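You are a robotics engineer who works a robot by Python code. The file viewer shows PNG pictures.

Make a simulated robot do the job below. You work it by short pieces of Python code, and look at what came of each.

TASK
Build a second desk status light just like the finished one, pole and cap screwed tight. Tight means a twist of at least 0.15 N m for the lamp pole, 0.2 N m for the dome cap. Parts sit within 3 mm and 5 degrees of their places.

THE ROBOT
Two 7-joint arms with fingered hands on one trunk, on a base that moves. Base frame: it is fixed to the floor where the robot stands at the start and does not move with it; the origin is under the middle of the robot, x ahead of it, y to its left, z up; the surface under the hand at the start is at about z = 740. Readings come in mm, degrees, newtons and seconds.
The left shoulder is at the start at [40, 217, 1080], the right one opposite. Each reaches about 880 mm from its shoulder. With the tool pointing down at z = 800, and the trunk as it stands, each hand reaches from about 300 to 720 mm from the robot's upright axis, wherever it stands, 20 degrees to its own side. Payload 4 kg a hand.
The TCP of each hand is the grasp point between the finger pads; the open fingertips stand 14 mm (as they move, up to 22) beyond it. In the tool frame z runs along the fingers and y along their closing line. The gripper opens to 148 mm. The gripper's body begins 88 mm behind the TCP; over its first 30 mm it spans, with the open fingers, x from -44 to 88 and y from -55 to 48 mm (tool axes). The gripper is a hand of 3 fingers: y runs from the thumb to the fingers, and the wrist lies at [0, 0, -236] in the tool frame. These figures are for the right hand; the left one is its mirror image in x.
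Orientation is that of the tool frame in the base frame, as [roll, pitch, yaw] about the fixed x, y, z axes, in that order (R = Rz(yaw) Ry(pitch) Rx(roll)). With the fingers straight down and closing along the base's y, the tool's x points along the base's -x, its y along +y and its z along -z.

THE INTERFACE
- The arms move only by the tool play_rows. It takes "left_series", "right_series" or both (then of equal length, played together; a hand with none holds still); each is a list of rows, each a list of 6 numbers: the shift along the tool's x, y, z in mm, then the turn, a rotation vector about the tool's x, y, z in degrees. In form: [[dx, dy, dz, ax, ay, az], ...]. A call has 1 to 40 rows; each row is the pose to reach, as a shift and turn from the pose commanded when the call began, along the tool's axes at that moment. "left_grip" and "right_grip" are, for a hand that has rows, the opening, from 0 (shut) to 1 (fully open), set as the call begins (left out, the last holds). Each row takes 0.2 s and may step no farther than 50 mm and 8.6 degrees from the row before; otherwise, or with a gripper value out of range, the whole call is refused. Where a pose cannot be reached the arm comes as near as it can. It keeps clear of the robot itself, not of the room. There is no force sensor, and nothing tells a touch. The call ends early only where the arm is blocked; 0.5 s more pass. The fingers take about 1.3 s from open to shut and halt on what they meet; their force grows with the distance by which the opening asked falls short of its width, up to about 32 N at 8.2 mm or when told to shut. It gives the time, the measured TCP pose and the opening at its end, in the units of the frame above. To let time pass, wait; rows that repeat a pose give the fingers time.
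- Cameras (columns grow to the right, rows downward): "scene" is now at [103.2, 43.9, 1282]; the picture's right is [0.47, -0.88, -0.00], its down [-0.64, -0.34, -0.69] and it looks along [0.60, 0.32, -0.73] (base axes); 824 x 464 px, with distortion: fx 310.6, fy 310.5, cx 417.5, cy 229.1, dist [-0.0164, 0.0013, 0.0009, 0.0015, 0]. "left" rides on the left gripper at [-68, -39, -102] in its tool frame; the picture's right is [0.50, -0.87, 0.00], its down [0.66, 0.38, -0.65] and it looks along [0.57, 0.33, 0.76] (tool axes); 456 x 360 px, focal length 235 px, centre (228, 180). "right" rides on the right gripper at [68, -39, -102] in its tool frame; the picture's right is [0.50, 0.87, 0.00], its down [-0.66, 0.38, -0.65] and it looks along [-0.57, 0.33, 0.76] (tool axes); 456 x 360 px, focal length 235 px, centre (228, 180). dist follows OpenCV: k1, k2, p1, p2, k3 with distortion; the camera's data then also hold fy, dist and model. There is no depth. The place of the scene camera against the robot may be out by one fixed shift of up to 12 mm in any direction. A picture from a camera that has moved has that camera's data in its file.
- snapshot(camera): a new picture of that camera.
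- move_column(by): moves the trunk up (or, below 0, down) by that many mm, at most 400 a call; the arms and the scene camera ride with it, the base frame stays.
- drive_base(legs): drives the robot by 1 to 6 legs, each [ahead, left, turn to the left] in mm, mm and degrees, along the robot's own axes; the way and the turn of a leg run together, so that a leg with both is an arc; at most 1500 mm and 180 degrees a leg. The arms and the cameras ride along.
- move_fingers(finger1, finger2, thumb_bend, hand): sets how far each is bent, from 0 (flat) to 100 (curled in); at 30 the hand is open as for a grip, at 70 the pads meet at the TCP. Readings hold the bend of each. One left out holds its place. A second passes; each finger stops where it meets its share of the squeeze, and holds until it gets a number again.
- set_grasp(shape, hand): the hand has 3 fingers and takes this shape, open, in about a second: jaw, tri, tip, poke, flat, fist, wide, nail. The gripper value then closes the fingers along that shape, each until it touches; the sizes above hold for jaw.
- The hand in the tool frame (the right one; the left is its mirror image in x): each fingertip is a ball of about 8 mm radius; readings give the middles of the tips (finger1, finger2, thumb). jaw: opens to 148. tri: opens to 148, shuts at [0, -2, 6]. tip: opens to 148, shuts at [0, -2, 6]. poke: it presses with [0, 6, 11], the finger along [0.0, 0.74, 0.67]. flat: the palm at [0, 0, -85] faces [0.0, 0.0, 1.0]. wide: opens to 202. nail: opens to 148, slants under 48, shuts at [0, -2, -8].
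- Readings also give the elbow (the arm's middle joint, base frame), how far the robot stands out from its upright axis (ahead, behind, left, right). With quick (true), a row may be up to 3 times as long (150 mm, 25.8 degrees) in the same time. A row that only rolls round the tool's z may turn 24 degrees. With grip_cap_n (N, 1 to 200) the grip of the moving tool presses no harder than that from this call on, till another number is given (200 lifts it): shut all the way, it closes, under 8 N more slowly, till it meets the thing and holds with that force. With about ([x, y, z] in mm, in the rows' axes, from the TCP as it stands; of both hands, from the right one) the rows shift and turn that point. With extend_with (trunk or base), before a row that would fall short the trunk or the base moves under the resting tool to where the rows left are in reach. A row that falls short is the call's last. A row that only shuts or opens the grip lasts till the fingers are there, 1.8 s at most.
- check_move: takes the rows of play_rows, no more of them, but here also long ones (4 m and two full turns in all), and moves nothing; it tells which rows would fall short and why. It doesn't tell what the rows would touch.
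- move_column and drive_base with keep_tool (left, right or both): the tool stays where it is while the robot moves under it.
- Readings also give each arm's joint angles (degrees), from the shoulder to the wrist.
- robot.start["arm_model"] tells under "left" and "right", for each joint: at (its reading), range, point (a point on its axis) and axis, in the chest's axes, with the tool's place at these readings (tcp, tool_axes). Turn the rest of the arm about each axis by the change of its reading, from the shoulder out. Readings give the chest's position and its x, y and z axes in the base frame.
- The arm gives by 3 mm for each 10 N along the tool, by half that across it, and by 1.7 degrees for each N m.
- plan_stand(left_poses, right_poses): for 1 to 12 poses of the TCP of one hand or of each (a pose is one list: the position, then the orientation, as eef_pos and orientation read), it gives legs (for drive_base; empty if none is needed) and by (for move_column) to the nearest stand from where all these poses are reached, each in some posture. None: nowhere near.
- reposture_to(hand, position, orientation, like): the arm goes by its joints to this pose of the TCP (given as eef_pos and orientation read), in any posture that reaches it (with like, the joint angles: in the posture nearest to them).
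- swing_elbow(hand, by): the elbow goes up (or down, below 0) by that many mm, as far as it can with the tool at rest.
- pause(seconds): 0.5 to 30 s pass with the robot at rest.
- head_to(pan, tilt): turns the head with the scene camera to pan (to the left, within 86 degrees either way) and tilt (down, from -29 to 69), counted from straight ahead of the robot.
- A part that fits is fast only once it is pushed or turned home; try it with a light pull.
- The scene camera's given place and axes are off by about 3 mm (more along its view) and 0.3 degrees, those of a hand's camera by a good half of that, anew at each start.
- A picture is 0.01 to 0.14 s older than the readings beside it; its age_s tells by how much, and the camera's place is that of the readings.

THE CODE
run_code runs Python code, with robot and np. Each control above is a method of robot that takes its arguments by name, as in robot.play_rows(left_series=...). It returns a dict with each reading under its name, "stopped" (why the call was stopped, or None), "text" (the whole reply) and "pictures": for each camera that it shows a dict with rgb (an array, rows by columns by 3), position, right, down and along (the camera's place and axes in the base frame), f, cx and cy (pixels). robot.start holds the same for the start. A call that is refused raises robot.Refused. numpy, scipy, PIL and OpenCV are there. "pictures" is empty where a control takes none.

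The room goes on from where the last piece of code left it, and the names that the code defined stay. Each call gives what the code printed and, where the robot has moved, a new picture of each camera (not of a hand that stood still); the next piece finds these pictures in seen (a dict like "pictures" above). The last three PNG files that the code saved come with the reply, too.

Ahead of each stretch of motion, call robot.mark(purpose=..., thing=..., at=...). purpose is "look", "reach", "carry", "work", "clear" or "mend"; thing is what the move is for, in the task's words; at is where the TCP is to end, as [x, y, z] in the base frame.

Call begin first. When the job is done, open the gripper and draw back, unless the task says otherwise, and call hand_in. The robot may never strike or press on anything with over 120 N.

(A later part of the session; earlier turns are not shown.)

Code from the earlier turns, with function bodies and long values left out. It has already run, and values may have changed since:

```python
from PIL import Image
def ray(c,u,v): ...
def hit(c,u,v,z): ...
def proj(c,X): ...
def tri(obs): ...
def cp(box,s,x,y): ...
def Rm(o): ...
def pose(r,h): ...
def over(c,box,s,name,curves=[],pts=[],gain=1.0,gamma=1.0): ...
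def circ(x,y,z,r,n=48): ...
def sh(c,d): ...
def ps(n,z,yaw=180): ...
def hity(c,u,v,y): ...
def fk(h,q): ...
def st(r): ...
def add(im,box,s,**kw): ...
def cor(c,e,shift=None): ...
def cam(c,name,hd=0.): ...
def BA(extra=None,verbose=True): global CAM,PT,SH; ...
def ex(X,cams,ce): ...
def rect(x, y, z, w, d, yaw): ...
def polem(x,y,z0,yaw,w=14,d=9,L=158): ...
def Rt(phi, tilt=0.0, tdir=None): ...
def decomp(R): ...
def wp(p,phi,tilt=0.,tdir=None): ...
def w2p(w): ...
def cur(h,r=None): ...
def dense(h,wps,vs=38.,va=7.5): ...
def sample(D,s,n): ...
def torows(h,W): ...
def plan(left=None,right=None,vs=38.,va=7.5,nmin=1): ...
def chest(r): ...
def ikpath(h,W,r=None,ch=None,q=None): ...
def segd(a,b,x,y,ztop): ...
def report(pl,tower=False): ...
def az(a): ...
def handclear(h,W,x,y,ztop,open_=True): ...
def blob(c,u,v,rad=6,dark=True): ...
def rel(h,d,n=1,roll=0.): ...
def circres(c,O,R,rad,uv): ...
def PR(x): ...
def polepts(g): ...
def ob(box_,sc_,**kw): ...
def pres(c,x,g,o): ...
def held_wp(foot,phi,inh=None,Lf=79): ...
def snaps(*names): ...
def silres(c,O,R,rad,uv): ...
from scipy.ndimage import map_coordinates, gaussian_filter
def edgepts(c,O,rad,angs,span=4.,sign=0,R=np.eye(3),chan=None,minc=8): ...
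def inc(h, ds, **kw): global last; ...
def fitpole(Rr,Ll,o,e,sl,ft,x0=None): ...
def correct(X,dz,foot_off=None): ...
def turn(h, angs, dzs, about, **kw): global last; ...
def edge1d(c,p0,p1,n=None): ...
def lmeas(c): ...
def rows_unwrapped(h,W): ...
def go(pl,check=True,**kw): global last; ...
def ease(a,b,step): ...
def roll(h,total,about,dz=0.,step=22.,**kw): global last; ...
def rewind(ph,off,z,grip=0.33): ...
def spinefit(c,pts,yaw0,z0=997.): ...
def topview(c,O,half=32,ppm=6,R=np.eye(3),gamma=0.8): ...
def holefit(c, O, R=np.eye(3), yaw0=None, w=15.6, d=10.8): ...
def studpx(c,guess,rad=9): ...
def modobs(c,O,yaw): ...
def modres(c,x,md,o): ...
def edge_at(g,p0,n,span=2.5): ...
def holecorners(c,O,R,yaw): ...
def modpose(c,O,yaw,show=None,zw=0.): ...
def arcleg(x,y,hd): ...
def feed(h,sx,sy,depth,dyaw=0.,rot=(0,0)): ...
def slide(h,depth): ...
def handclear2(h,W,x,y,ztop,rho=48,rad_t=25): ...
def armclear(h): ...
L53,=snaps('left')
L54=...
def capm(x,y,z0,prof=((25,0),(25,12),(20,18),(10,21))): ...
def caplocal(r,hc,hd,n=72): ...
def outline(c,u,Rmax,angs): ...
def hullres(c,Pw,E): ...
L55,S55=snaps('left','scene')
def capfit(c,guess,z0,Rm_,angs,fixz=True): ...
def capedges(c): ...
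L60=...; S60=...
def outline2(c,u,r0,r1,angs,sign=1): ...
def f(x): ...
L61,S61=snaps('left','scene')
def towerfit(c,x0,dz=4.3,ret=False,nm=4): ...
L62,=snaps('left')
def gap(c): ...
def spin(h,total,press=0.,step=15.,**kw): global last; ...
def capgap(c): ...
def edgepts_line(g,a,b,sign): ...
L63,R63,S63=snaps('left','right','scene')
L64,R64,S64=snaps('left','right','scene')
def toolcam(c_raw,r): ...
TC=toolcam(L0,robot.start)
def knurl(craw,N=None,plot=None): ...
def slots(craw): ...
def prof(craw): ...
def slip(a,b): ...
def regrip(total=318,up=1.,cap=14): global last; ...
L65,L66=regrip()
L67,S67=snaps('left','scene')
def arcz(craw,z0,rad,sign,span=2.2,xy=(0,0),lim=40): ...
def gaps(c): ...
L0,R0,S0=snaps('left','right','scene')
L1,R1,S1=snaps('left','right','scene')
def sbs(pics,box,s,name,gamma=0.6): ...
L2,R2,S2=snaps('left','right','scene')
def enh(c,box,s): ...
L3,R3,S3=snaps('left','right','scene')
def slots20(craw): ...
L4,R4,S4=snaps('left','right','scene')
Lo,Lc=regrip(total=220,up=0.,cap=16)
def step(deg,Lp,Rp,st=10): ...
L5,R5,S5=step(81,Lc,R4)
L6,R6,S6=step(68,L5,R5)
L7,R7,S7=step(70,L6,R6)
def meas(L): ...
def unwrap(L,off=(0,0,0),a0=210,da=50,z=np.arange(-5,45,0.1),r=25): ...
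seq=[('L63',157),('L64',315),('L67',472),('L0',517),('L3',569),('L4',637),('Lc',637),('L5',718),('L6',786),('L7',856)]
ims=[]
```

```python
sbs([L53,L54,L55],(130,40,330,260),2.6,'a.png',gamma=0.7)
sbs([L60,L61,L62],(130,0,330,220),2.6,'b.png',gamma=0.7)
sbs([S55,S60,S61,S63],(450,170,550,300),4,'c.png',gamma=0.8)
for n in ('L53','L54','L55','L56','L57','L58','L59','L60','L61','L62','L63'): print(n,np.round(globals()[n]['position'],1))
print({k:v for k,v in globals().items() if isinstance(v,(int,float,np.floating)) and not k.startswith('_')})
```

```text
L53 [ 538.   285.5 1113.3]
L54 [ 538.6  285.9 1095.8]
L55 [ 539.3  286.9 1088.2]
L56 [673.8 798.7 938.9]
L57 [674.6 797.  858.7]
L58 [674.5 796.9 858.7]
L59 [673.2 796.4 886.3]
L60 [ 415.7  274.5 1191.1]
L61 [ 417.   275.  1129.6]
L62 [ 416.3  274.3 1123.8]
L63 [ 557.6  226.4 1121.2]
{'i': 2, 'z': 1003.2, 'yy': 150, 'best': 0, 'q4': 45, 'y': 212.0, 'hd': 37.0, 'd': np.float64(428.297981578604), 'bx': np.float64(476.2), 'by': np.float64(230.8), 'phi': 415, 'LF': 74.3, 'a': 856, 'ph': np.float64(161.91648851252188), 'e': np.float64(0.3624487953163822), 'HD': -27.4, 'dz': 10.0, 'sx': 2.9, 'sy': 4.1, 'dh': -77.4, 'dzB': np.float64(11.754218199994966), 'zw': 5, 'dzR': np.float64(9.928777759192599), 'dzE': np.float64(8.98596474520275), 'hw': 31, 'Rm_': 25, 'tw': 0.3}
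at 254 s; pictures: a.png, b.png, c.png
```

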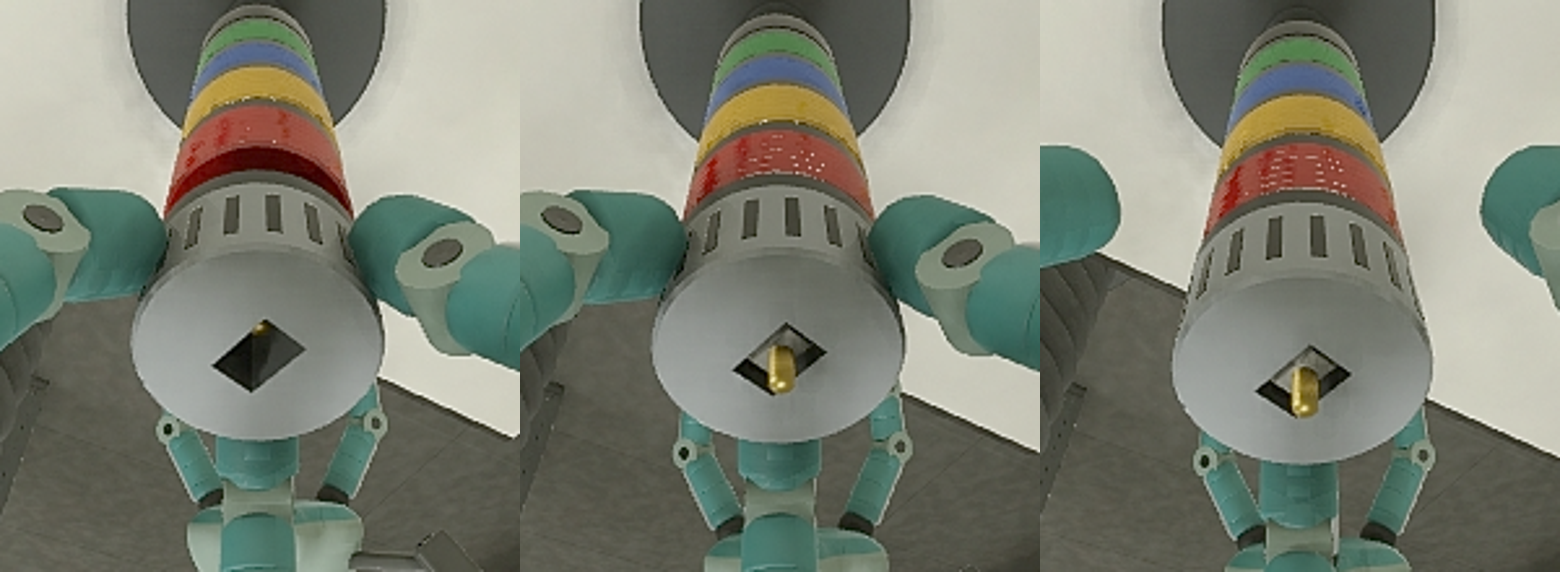

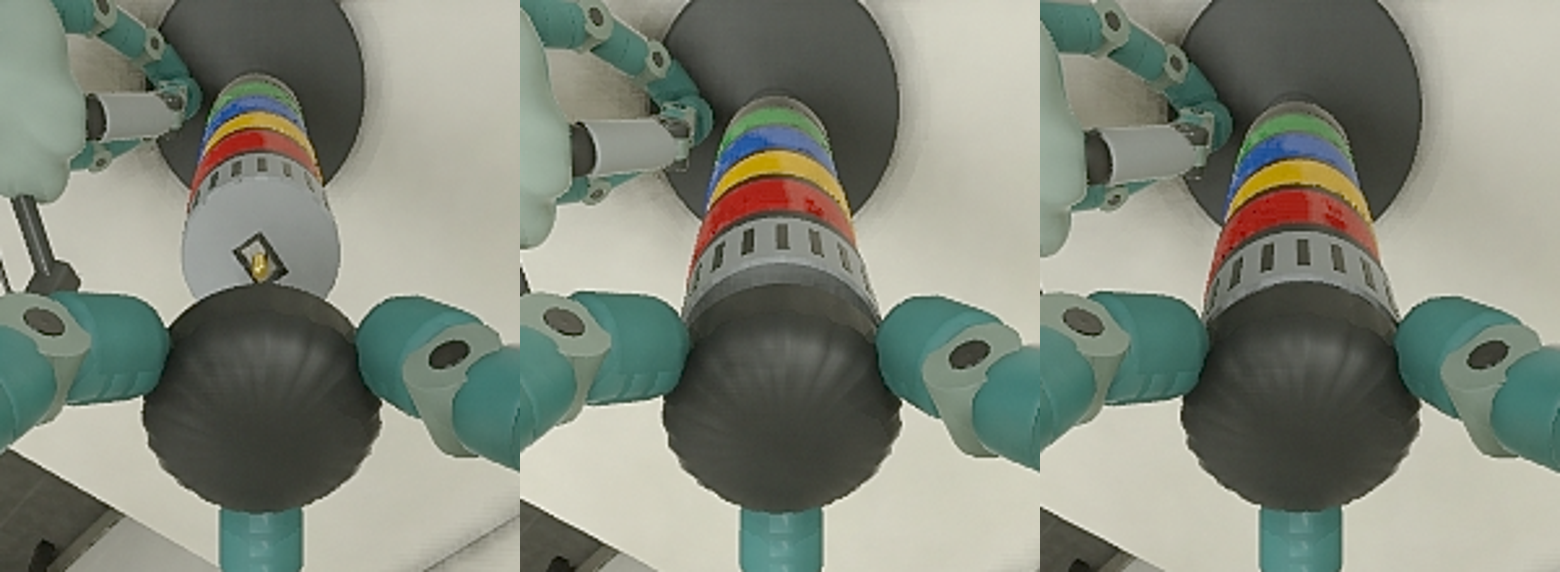

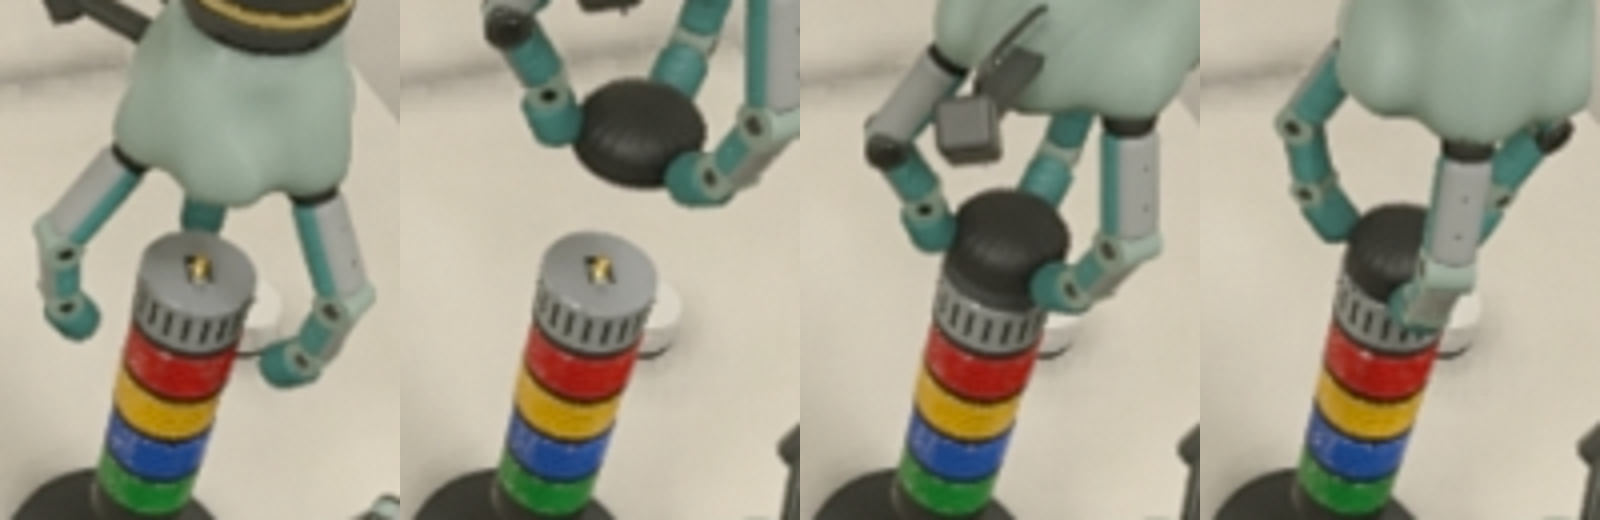

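```python
robot.mark(purpose="work",thing="dome cap",at=[481,232,1020])
last=robot.play_rows(left_series=[[0,0,-1.5,0,0,0],[0,0,-3,0,0,0]])
Lp,Rp,Sp=snaps('left','right','scene')
print(cur('left').round(1),last['left_fingertips'],meas(L7),meas(Lp),sep='\n')
sbs([L7,Lp],(170,60,290,210),6,'a.png')
sbs([R7,Rp],(0,10,320,210),2.5,'b.png')
```

```text
[ 481.5  232.3 1019.4  -53.4    0.2    0.1]
[[-26.2, 14.9, 4.2], [25.3, 15.0, 5.5], [-0.8, -29.5, 5.5]]
(np.float64(90.82), np.float64(109.45), np.float64(18.63), array([202.28, 189.15]), array([255.34, 188.67]))
(np.float64(91.17), np.float64(109.62), np.float64(18.45), array([202.34, 189.08]), array([254.98, 188.23]))
at 255 s; pictures: scene, a.png, b.png
```

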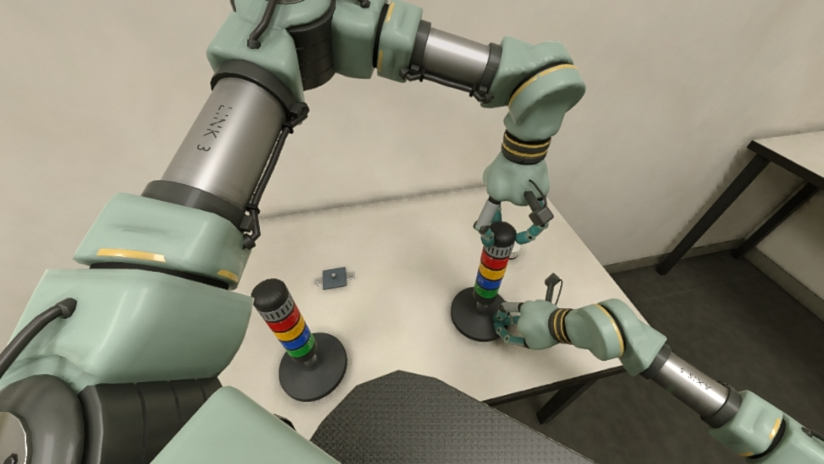

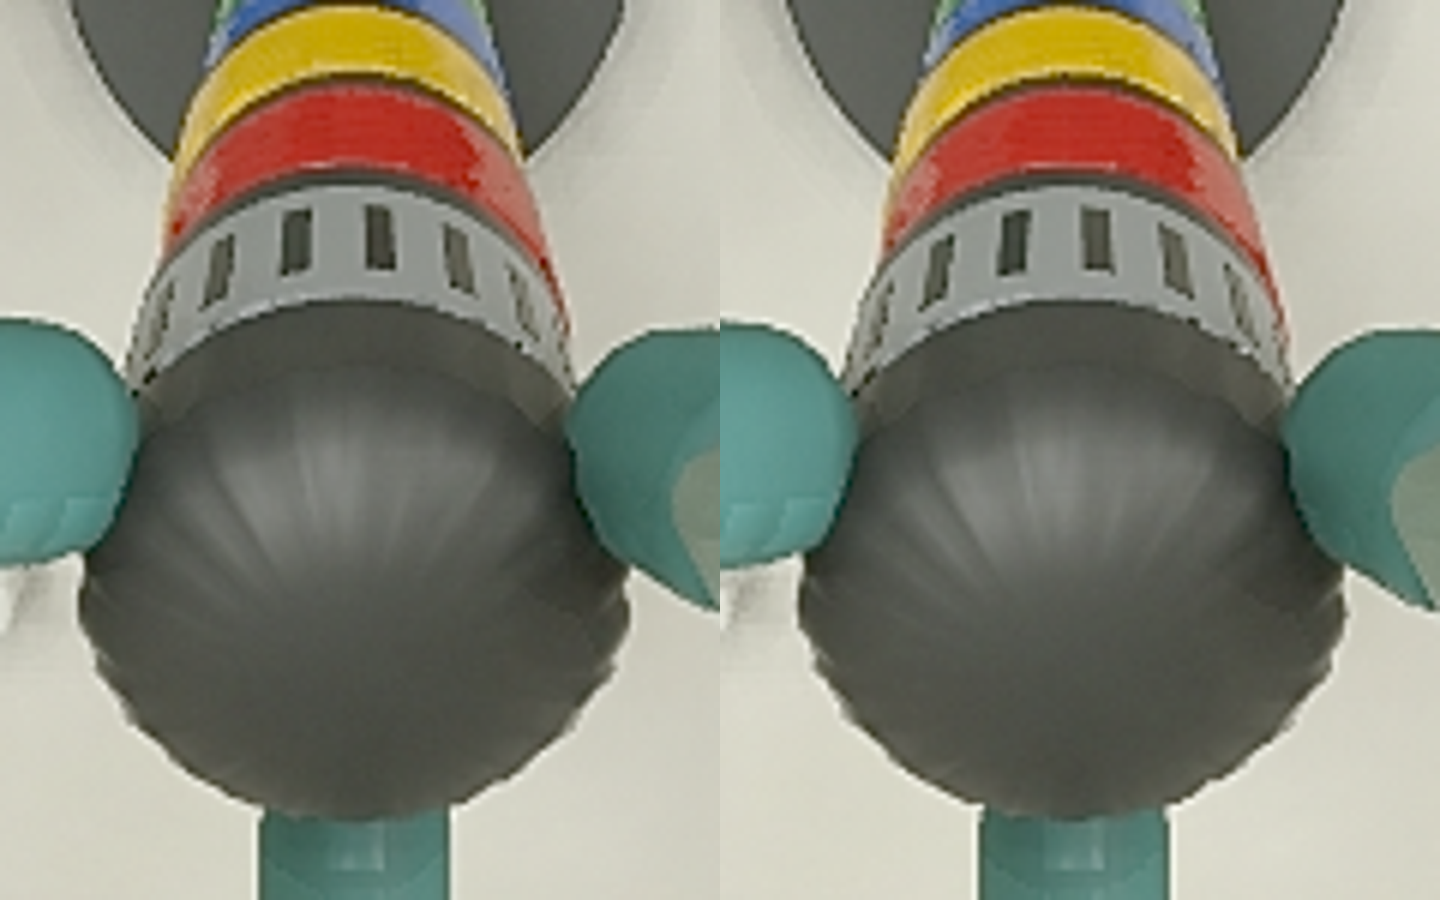

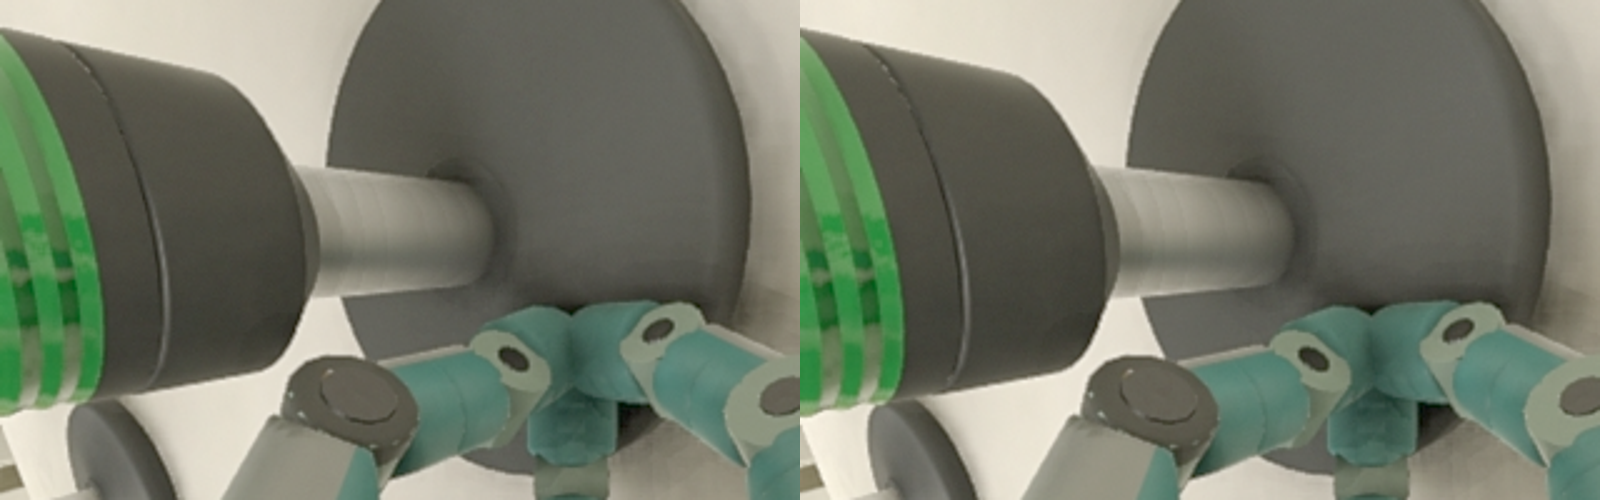

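```python
robot.mark(purpose="work",thing="dome cap",at=[481,232,1018])
Lo,Lc=regrip(total=318,up=-4.,cap=16)
print(cur('left').round(1),slots20(Lo),slots20(Lc),meas(Lo))
L8,R8,S8=step(135,Lc,Rp,st=12)
sbs([Lo,Lc],(170,60,290,210),6,'c.png')
```

```text
open [ 481.6  231.2 1018.3  264.7    0.1   -0. ] 151.0
43.9 [[-25.8, 15.1, 4.5], [25.0, 15.1, 5.7], [-0.4, -28.8, 5.8]]
[ 480.5  232.8 1016.9  264.7    0.1   -0. ] 2.5 1.7 (np.float64(91.65), np.float64(109.76), np.float64(18.11), array([202.42, 188.97]), array([255.86, 189.33]))
left [ 480.9  232.6 1016.4  129.5    0.2    0.1] w 44.2 q7 17.5 [[-25.1, 16.4, 5.4], [26.5, 13.8, 5.8], [0.1, -29.4, 5.6]] 
-6.2 expected if still -7.3 (3.5, 0.19, -0.02) [299.9  90. ] [150.    79.12] [179.8, 0.0, -140.5] [[6.7, 2.8, 5.0], [-3.6, 3.3, 5.9], [0.1, -5.1, 5.7]] [444.4, 194.9, 774.5]
at 265 s; pictures: scene, left, a.png, b.png, c.png
```

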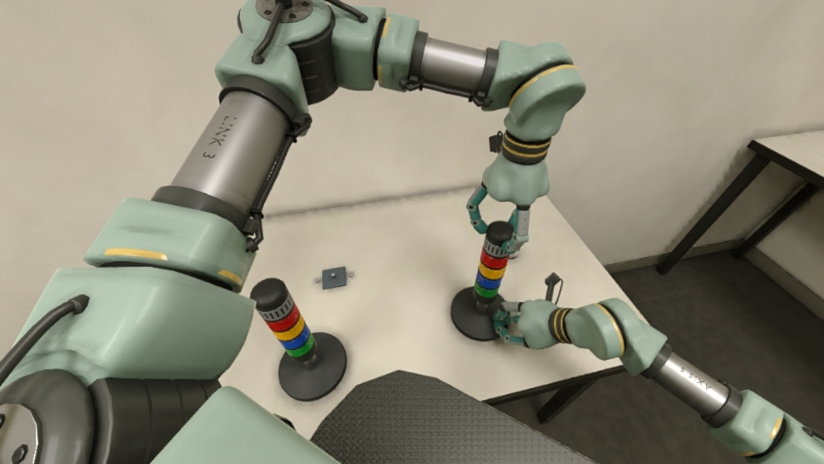

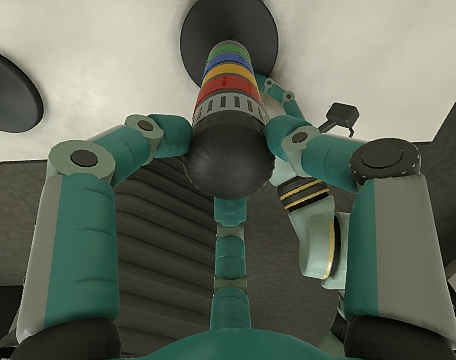

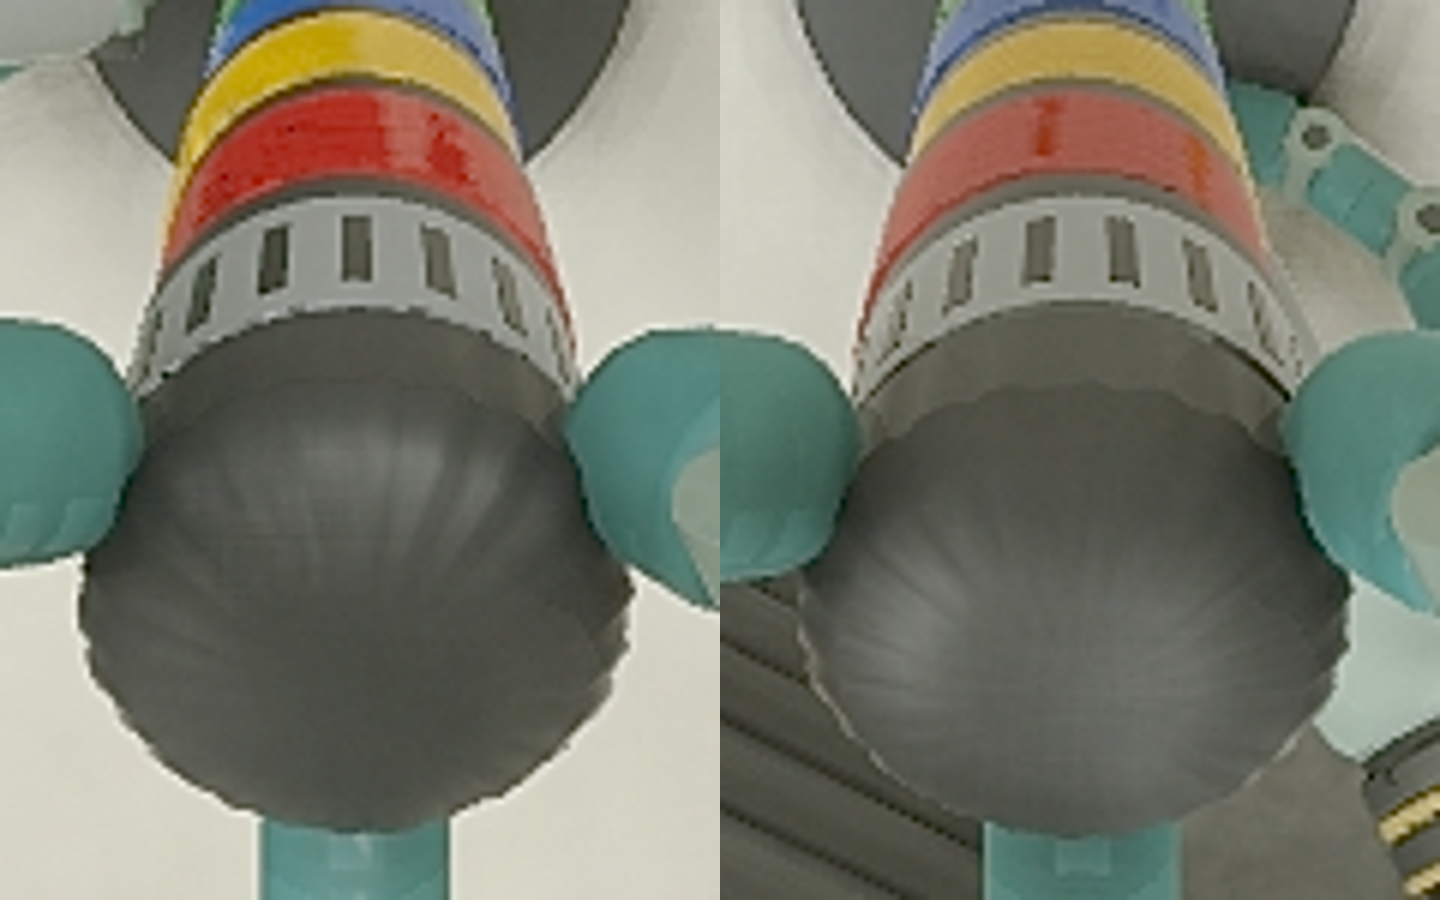

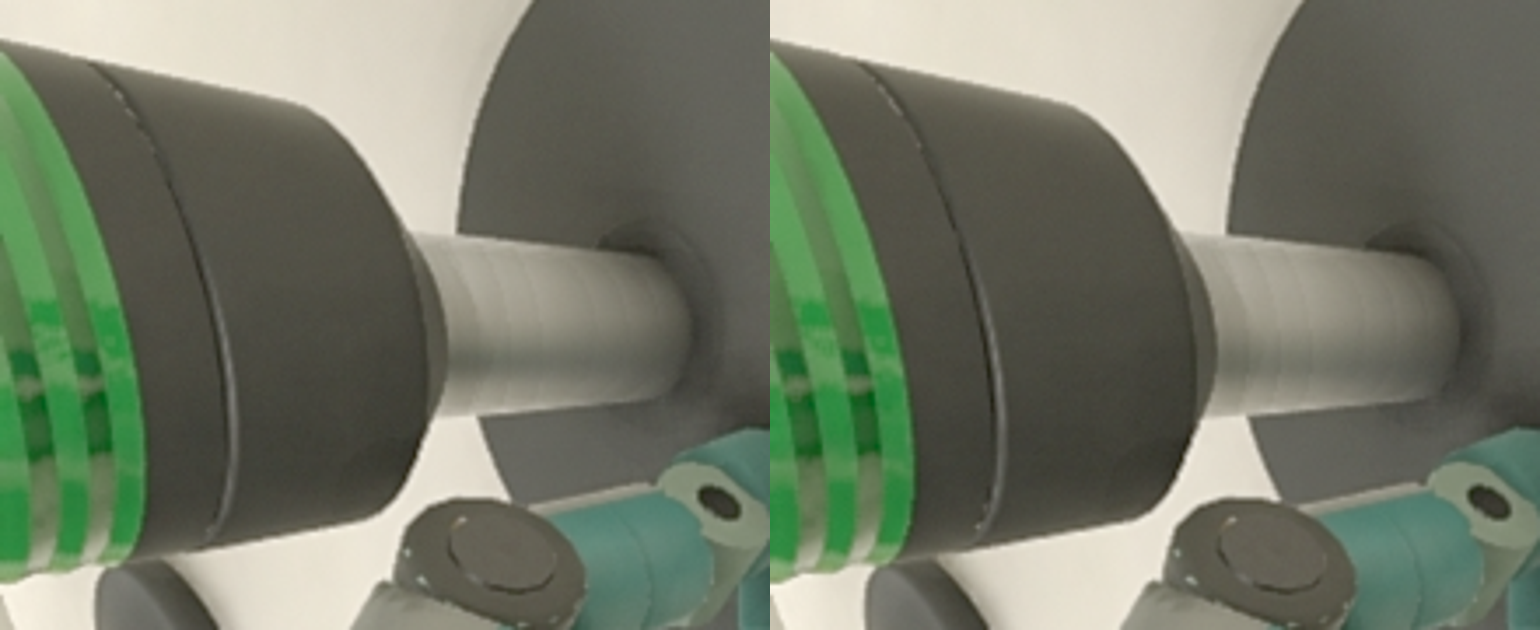

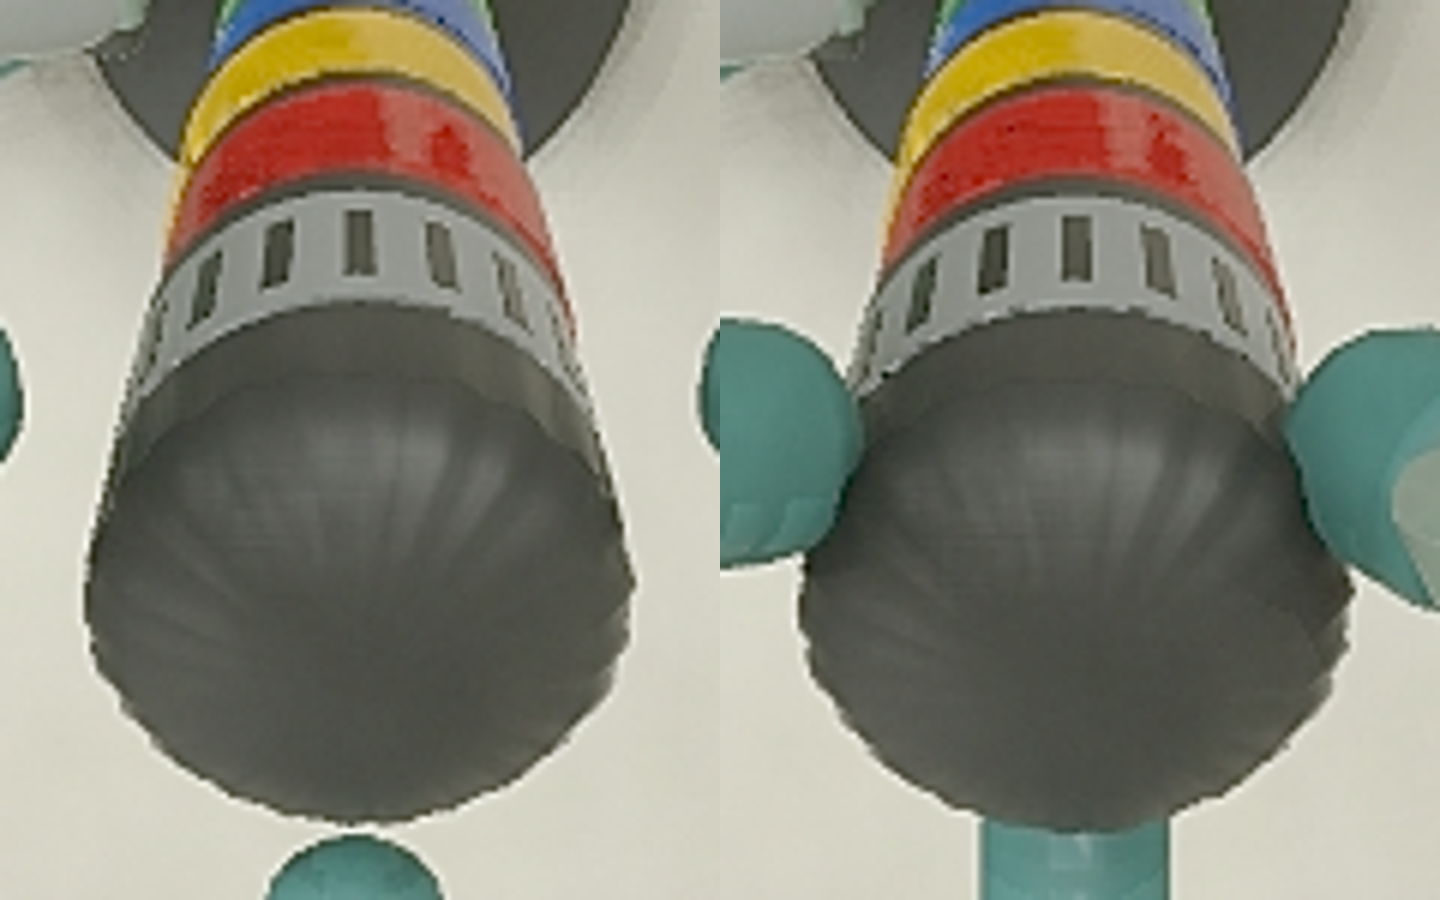

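```python
L9,R9,S9=step(52,L8,R8,st=10)
```

```text
left [ 480.7  231.1 1017.7   77.5    0.3    0. ] w 44.2 q7 -33.9 [[-25.4, 15.2, 4.8], [24.6, 15.2, 5.8], [-0.2, -28.5, 5.1]] 
-5.7 expected if still -4.2 (0.5, 0.07, 0.06) [299.8  90. ] [150.    79.12] [179.7, -0.1, 167.5] [[5.2, 2.5, 5.4], [-3.6, 3.3, 5.9], [0.1, -5.1, 5.7]] [444.4, 194.8, 774.5]
at 267 s; pictures: scene, left, a.png, b.png
```

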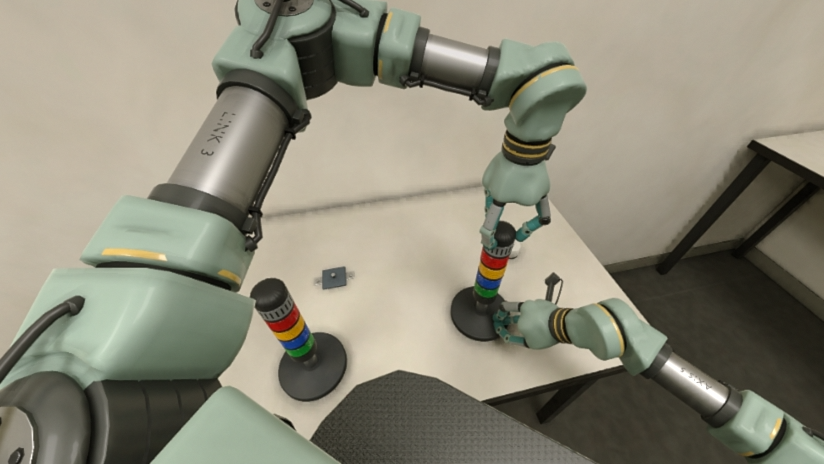

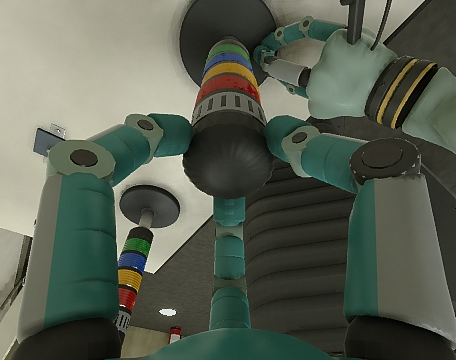

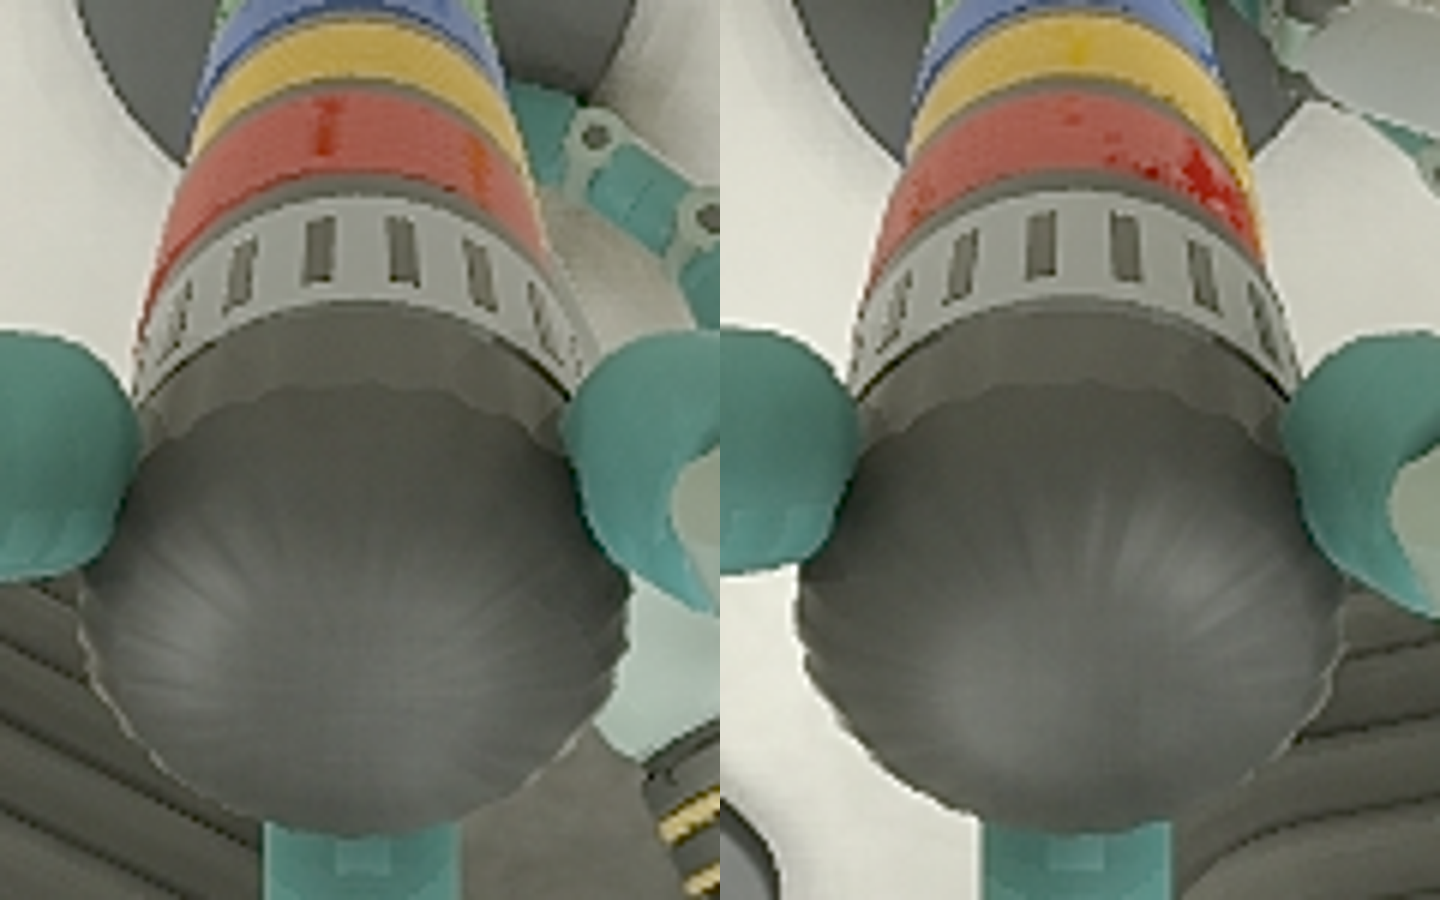

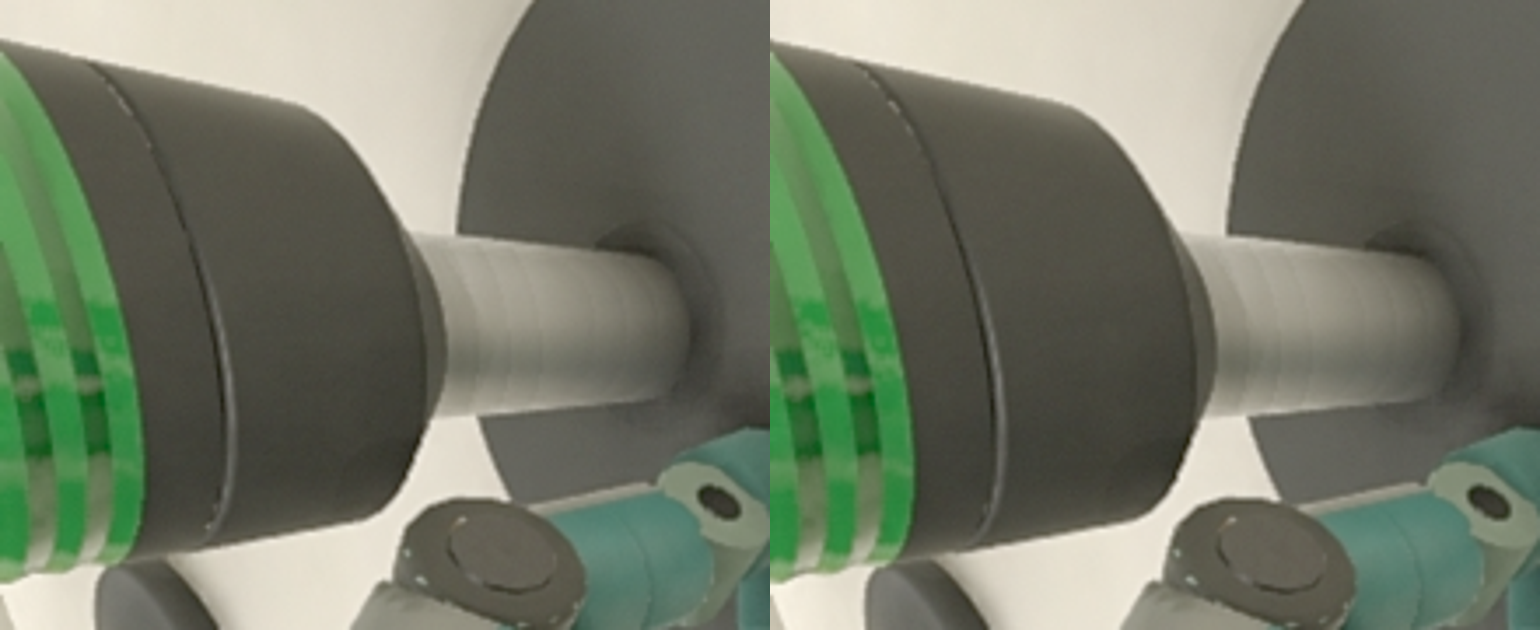

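```python
L10,R10,S10=step(45,L9,R9,st=10)
sbs([S7,S8,S9,S10],(478,215,522,270),9,'c.png')
```

```text
left [ 480.8  231.4 1017.6   32.7    0.1    0.1] w 44.2 q7 -78.4 [[-25.4, 15.2, 4.8], [24.6, 15.2, 5.8], [-0.3, -28.9, 4.9]] 
3.0 expected if still 3.3 (-2.5, 0.17, 0.11) [300.15  90.  ] [150.   78.9] [180.0, -0.1, 122.7] [[6.2, 3.3, 5.0], [-3.6, 3.3, 5.9], [0.1, -5.1, 5.7]] [444.5, 194.9, 774.5]
at 269 s; pictures: scene, left, a.png, b.png, c.png
```

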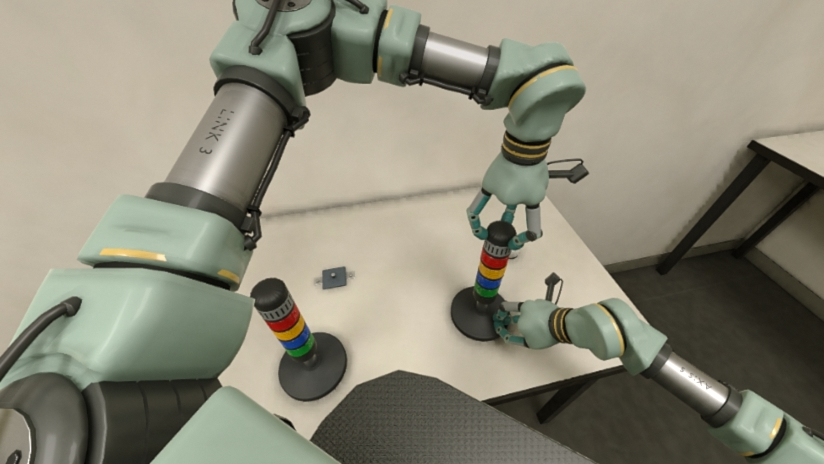

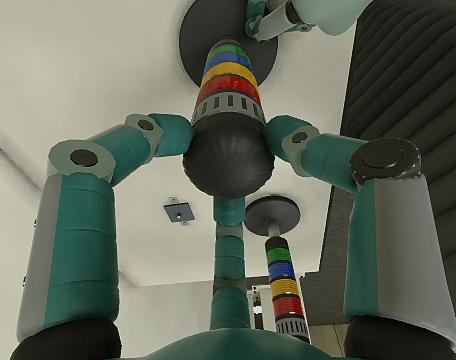

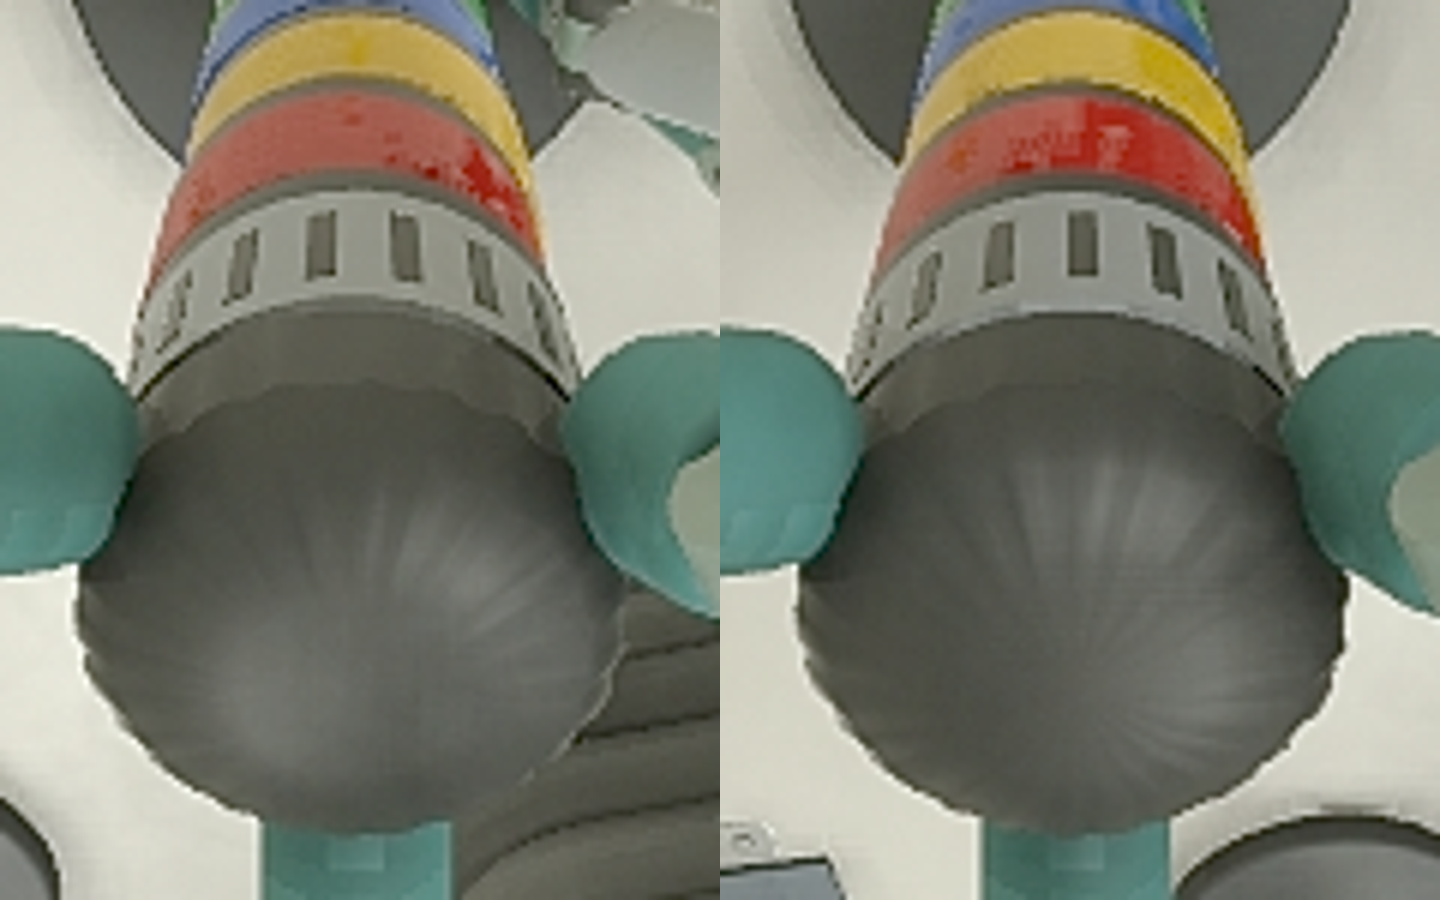

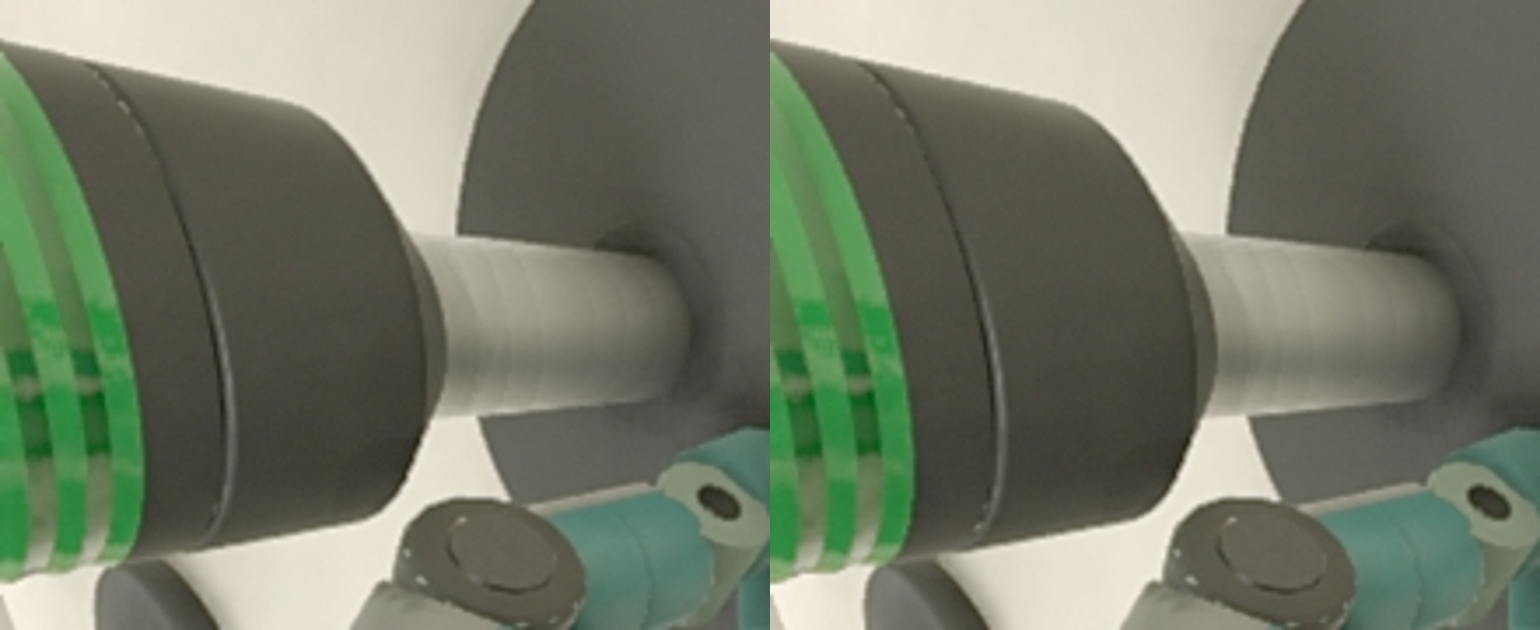

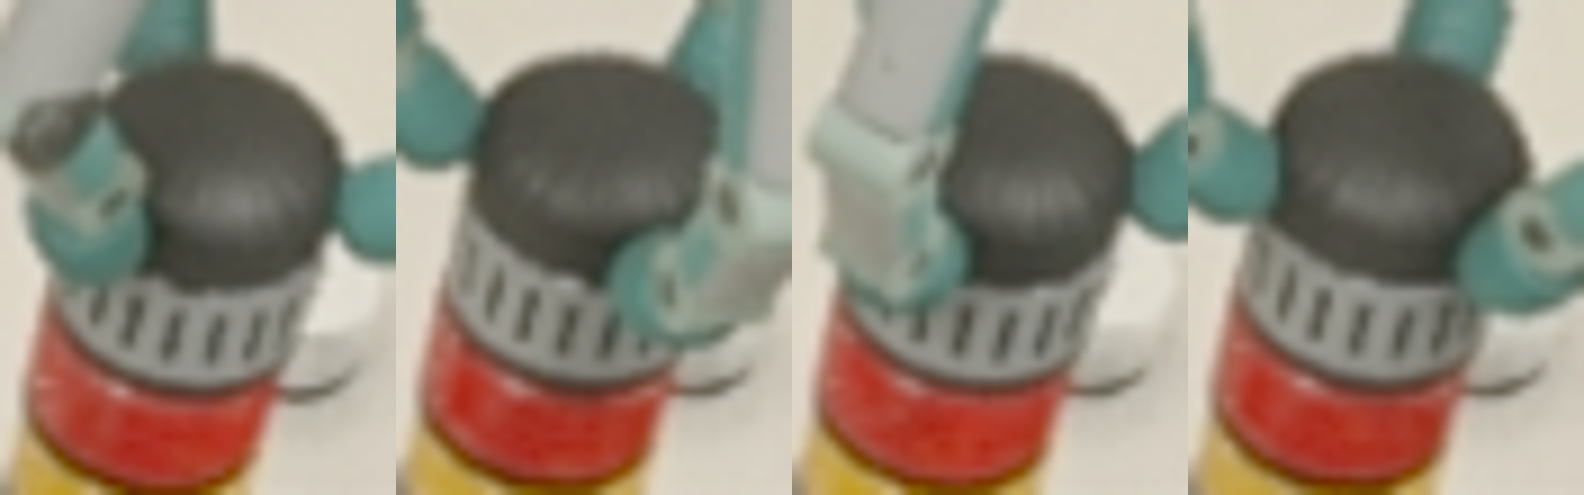

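```python
for n in ('L2','L10','L0','L5','L9','L67','L8'): print(n,meas(globals()[n]))
sbs([L2,L10],(180,80,280,205),8,'a.png')
seq=['L2','L10','L0','L5','L9','L63','L67','L8']
ims=[]
for n in seq:
    U=unwrap(globals()[n],da=40); U=255*np.clip(U/np.percentile(U,95),0,1)**0.7
    ims.append(U)
Image.fromarray(np.hstack(ims).astype(np.uint8)).resize((1600,1000)).save('b.png')
sbs([S2,S10],(478,215,522,270),16,'c.png')
```

```text
L2 (np.float64(90.82), np.float64(110.7), np.float64(19.88), array([201.32, 190.35]), array([256.86, 190.57]))
L10 (np.float64(91.78), np.float64(111.67), np.float64(19.89), array([201.04, 190.7 ]), array([256.51, 190.14]))
L0 (np.float64(90.62), np.float64(108.07), np.float64(17.45), array([201.17, 190.54]), array([256.69, 190.36]))
L5 (np.float64(91.05), np.float64(107.73), np.float64(16.68), array([201.75, 189.81]), array([256.01, 189.51]))
L9 (np.float64(91.64), np.float64(108.48), np.float64(16.84), array([201.03, 190.71]), array([256.07, 189.59]))
L67 (np.float64(90.83), np.float64(108.15), np.float64(17.32), array([200.82, 190.97]), array([257.06, 190.82]))
L8 (np.float64(91.48), np.float64(109.09), np.float64(17.61), array([200.85, 190.94]), array([256.52, 190.14]))
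at 269 s; pictures: a.png, b.png, c.png
```

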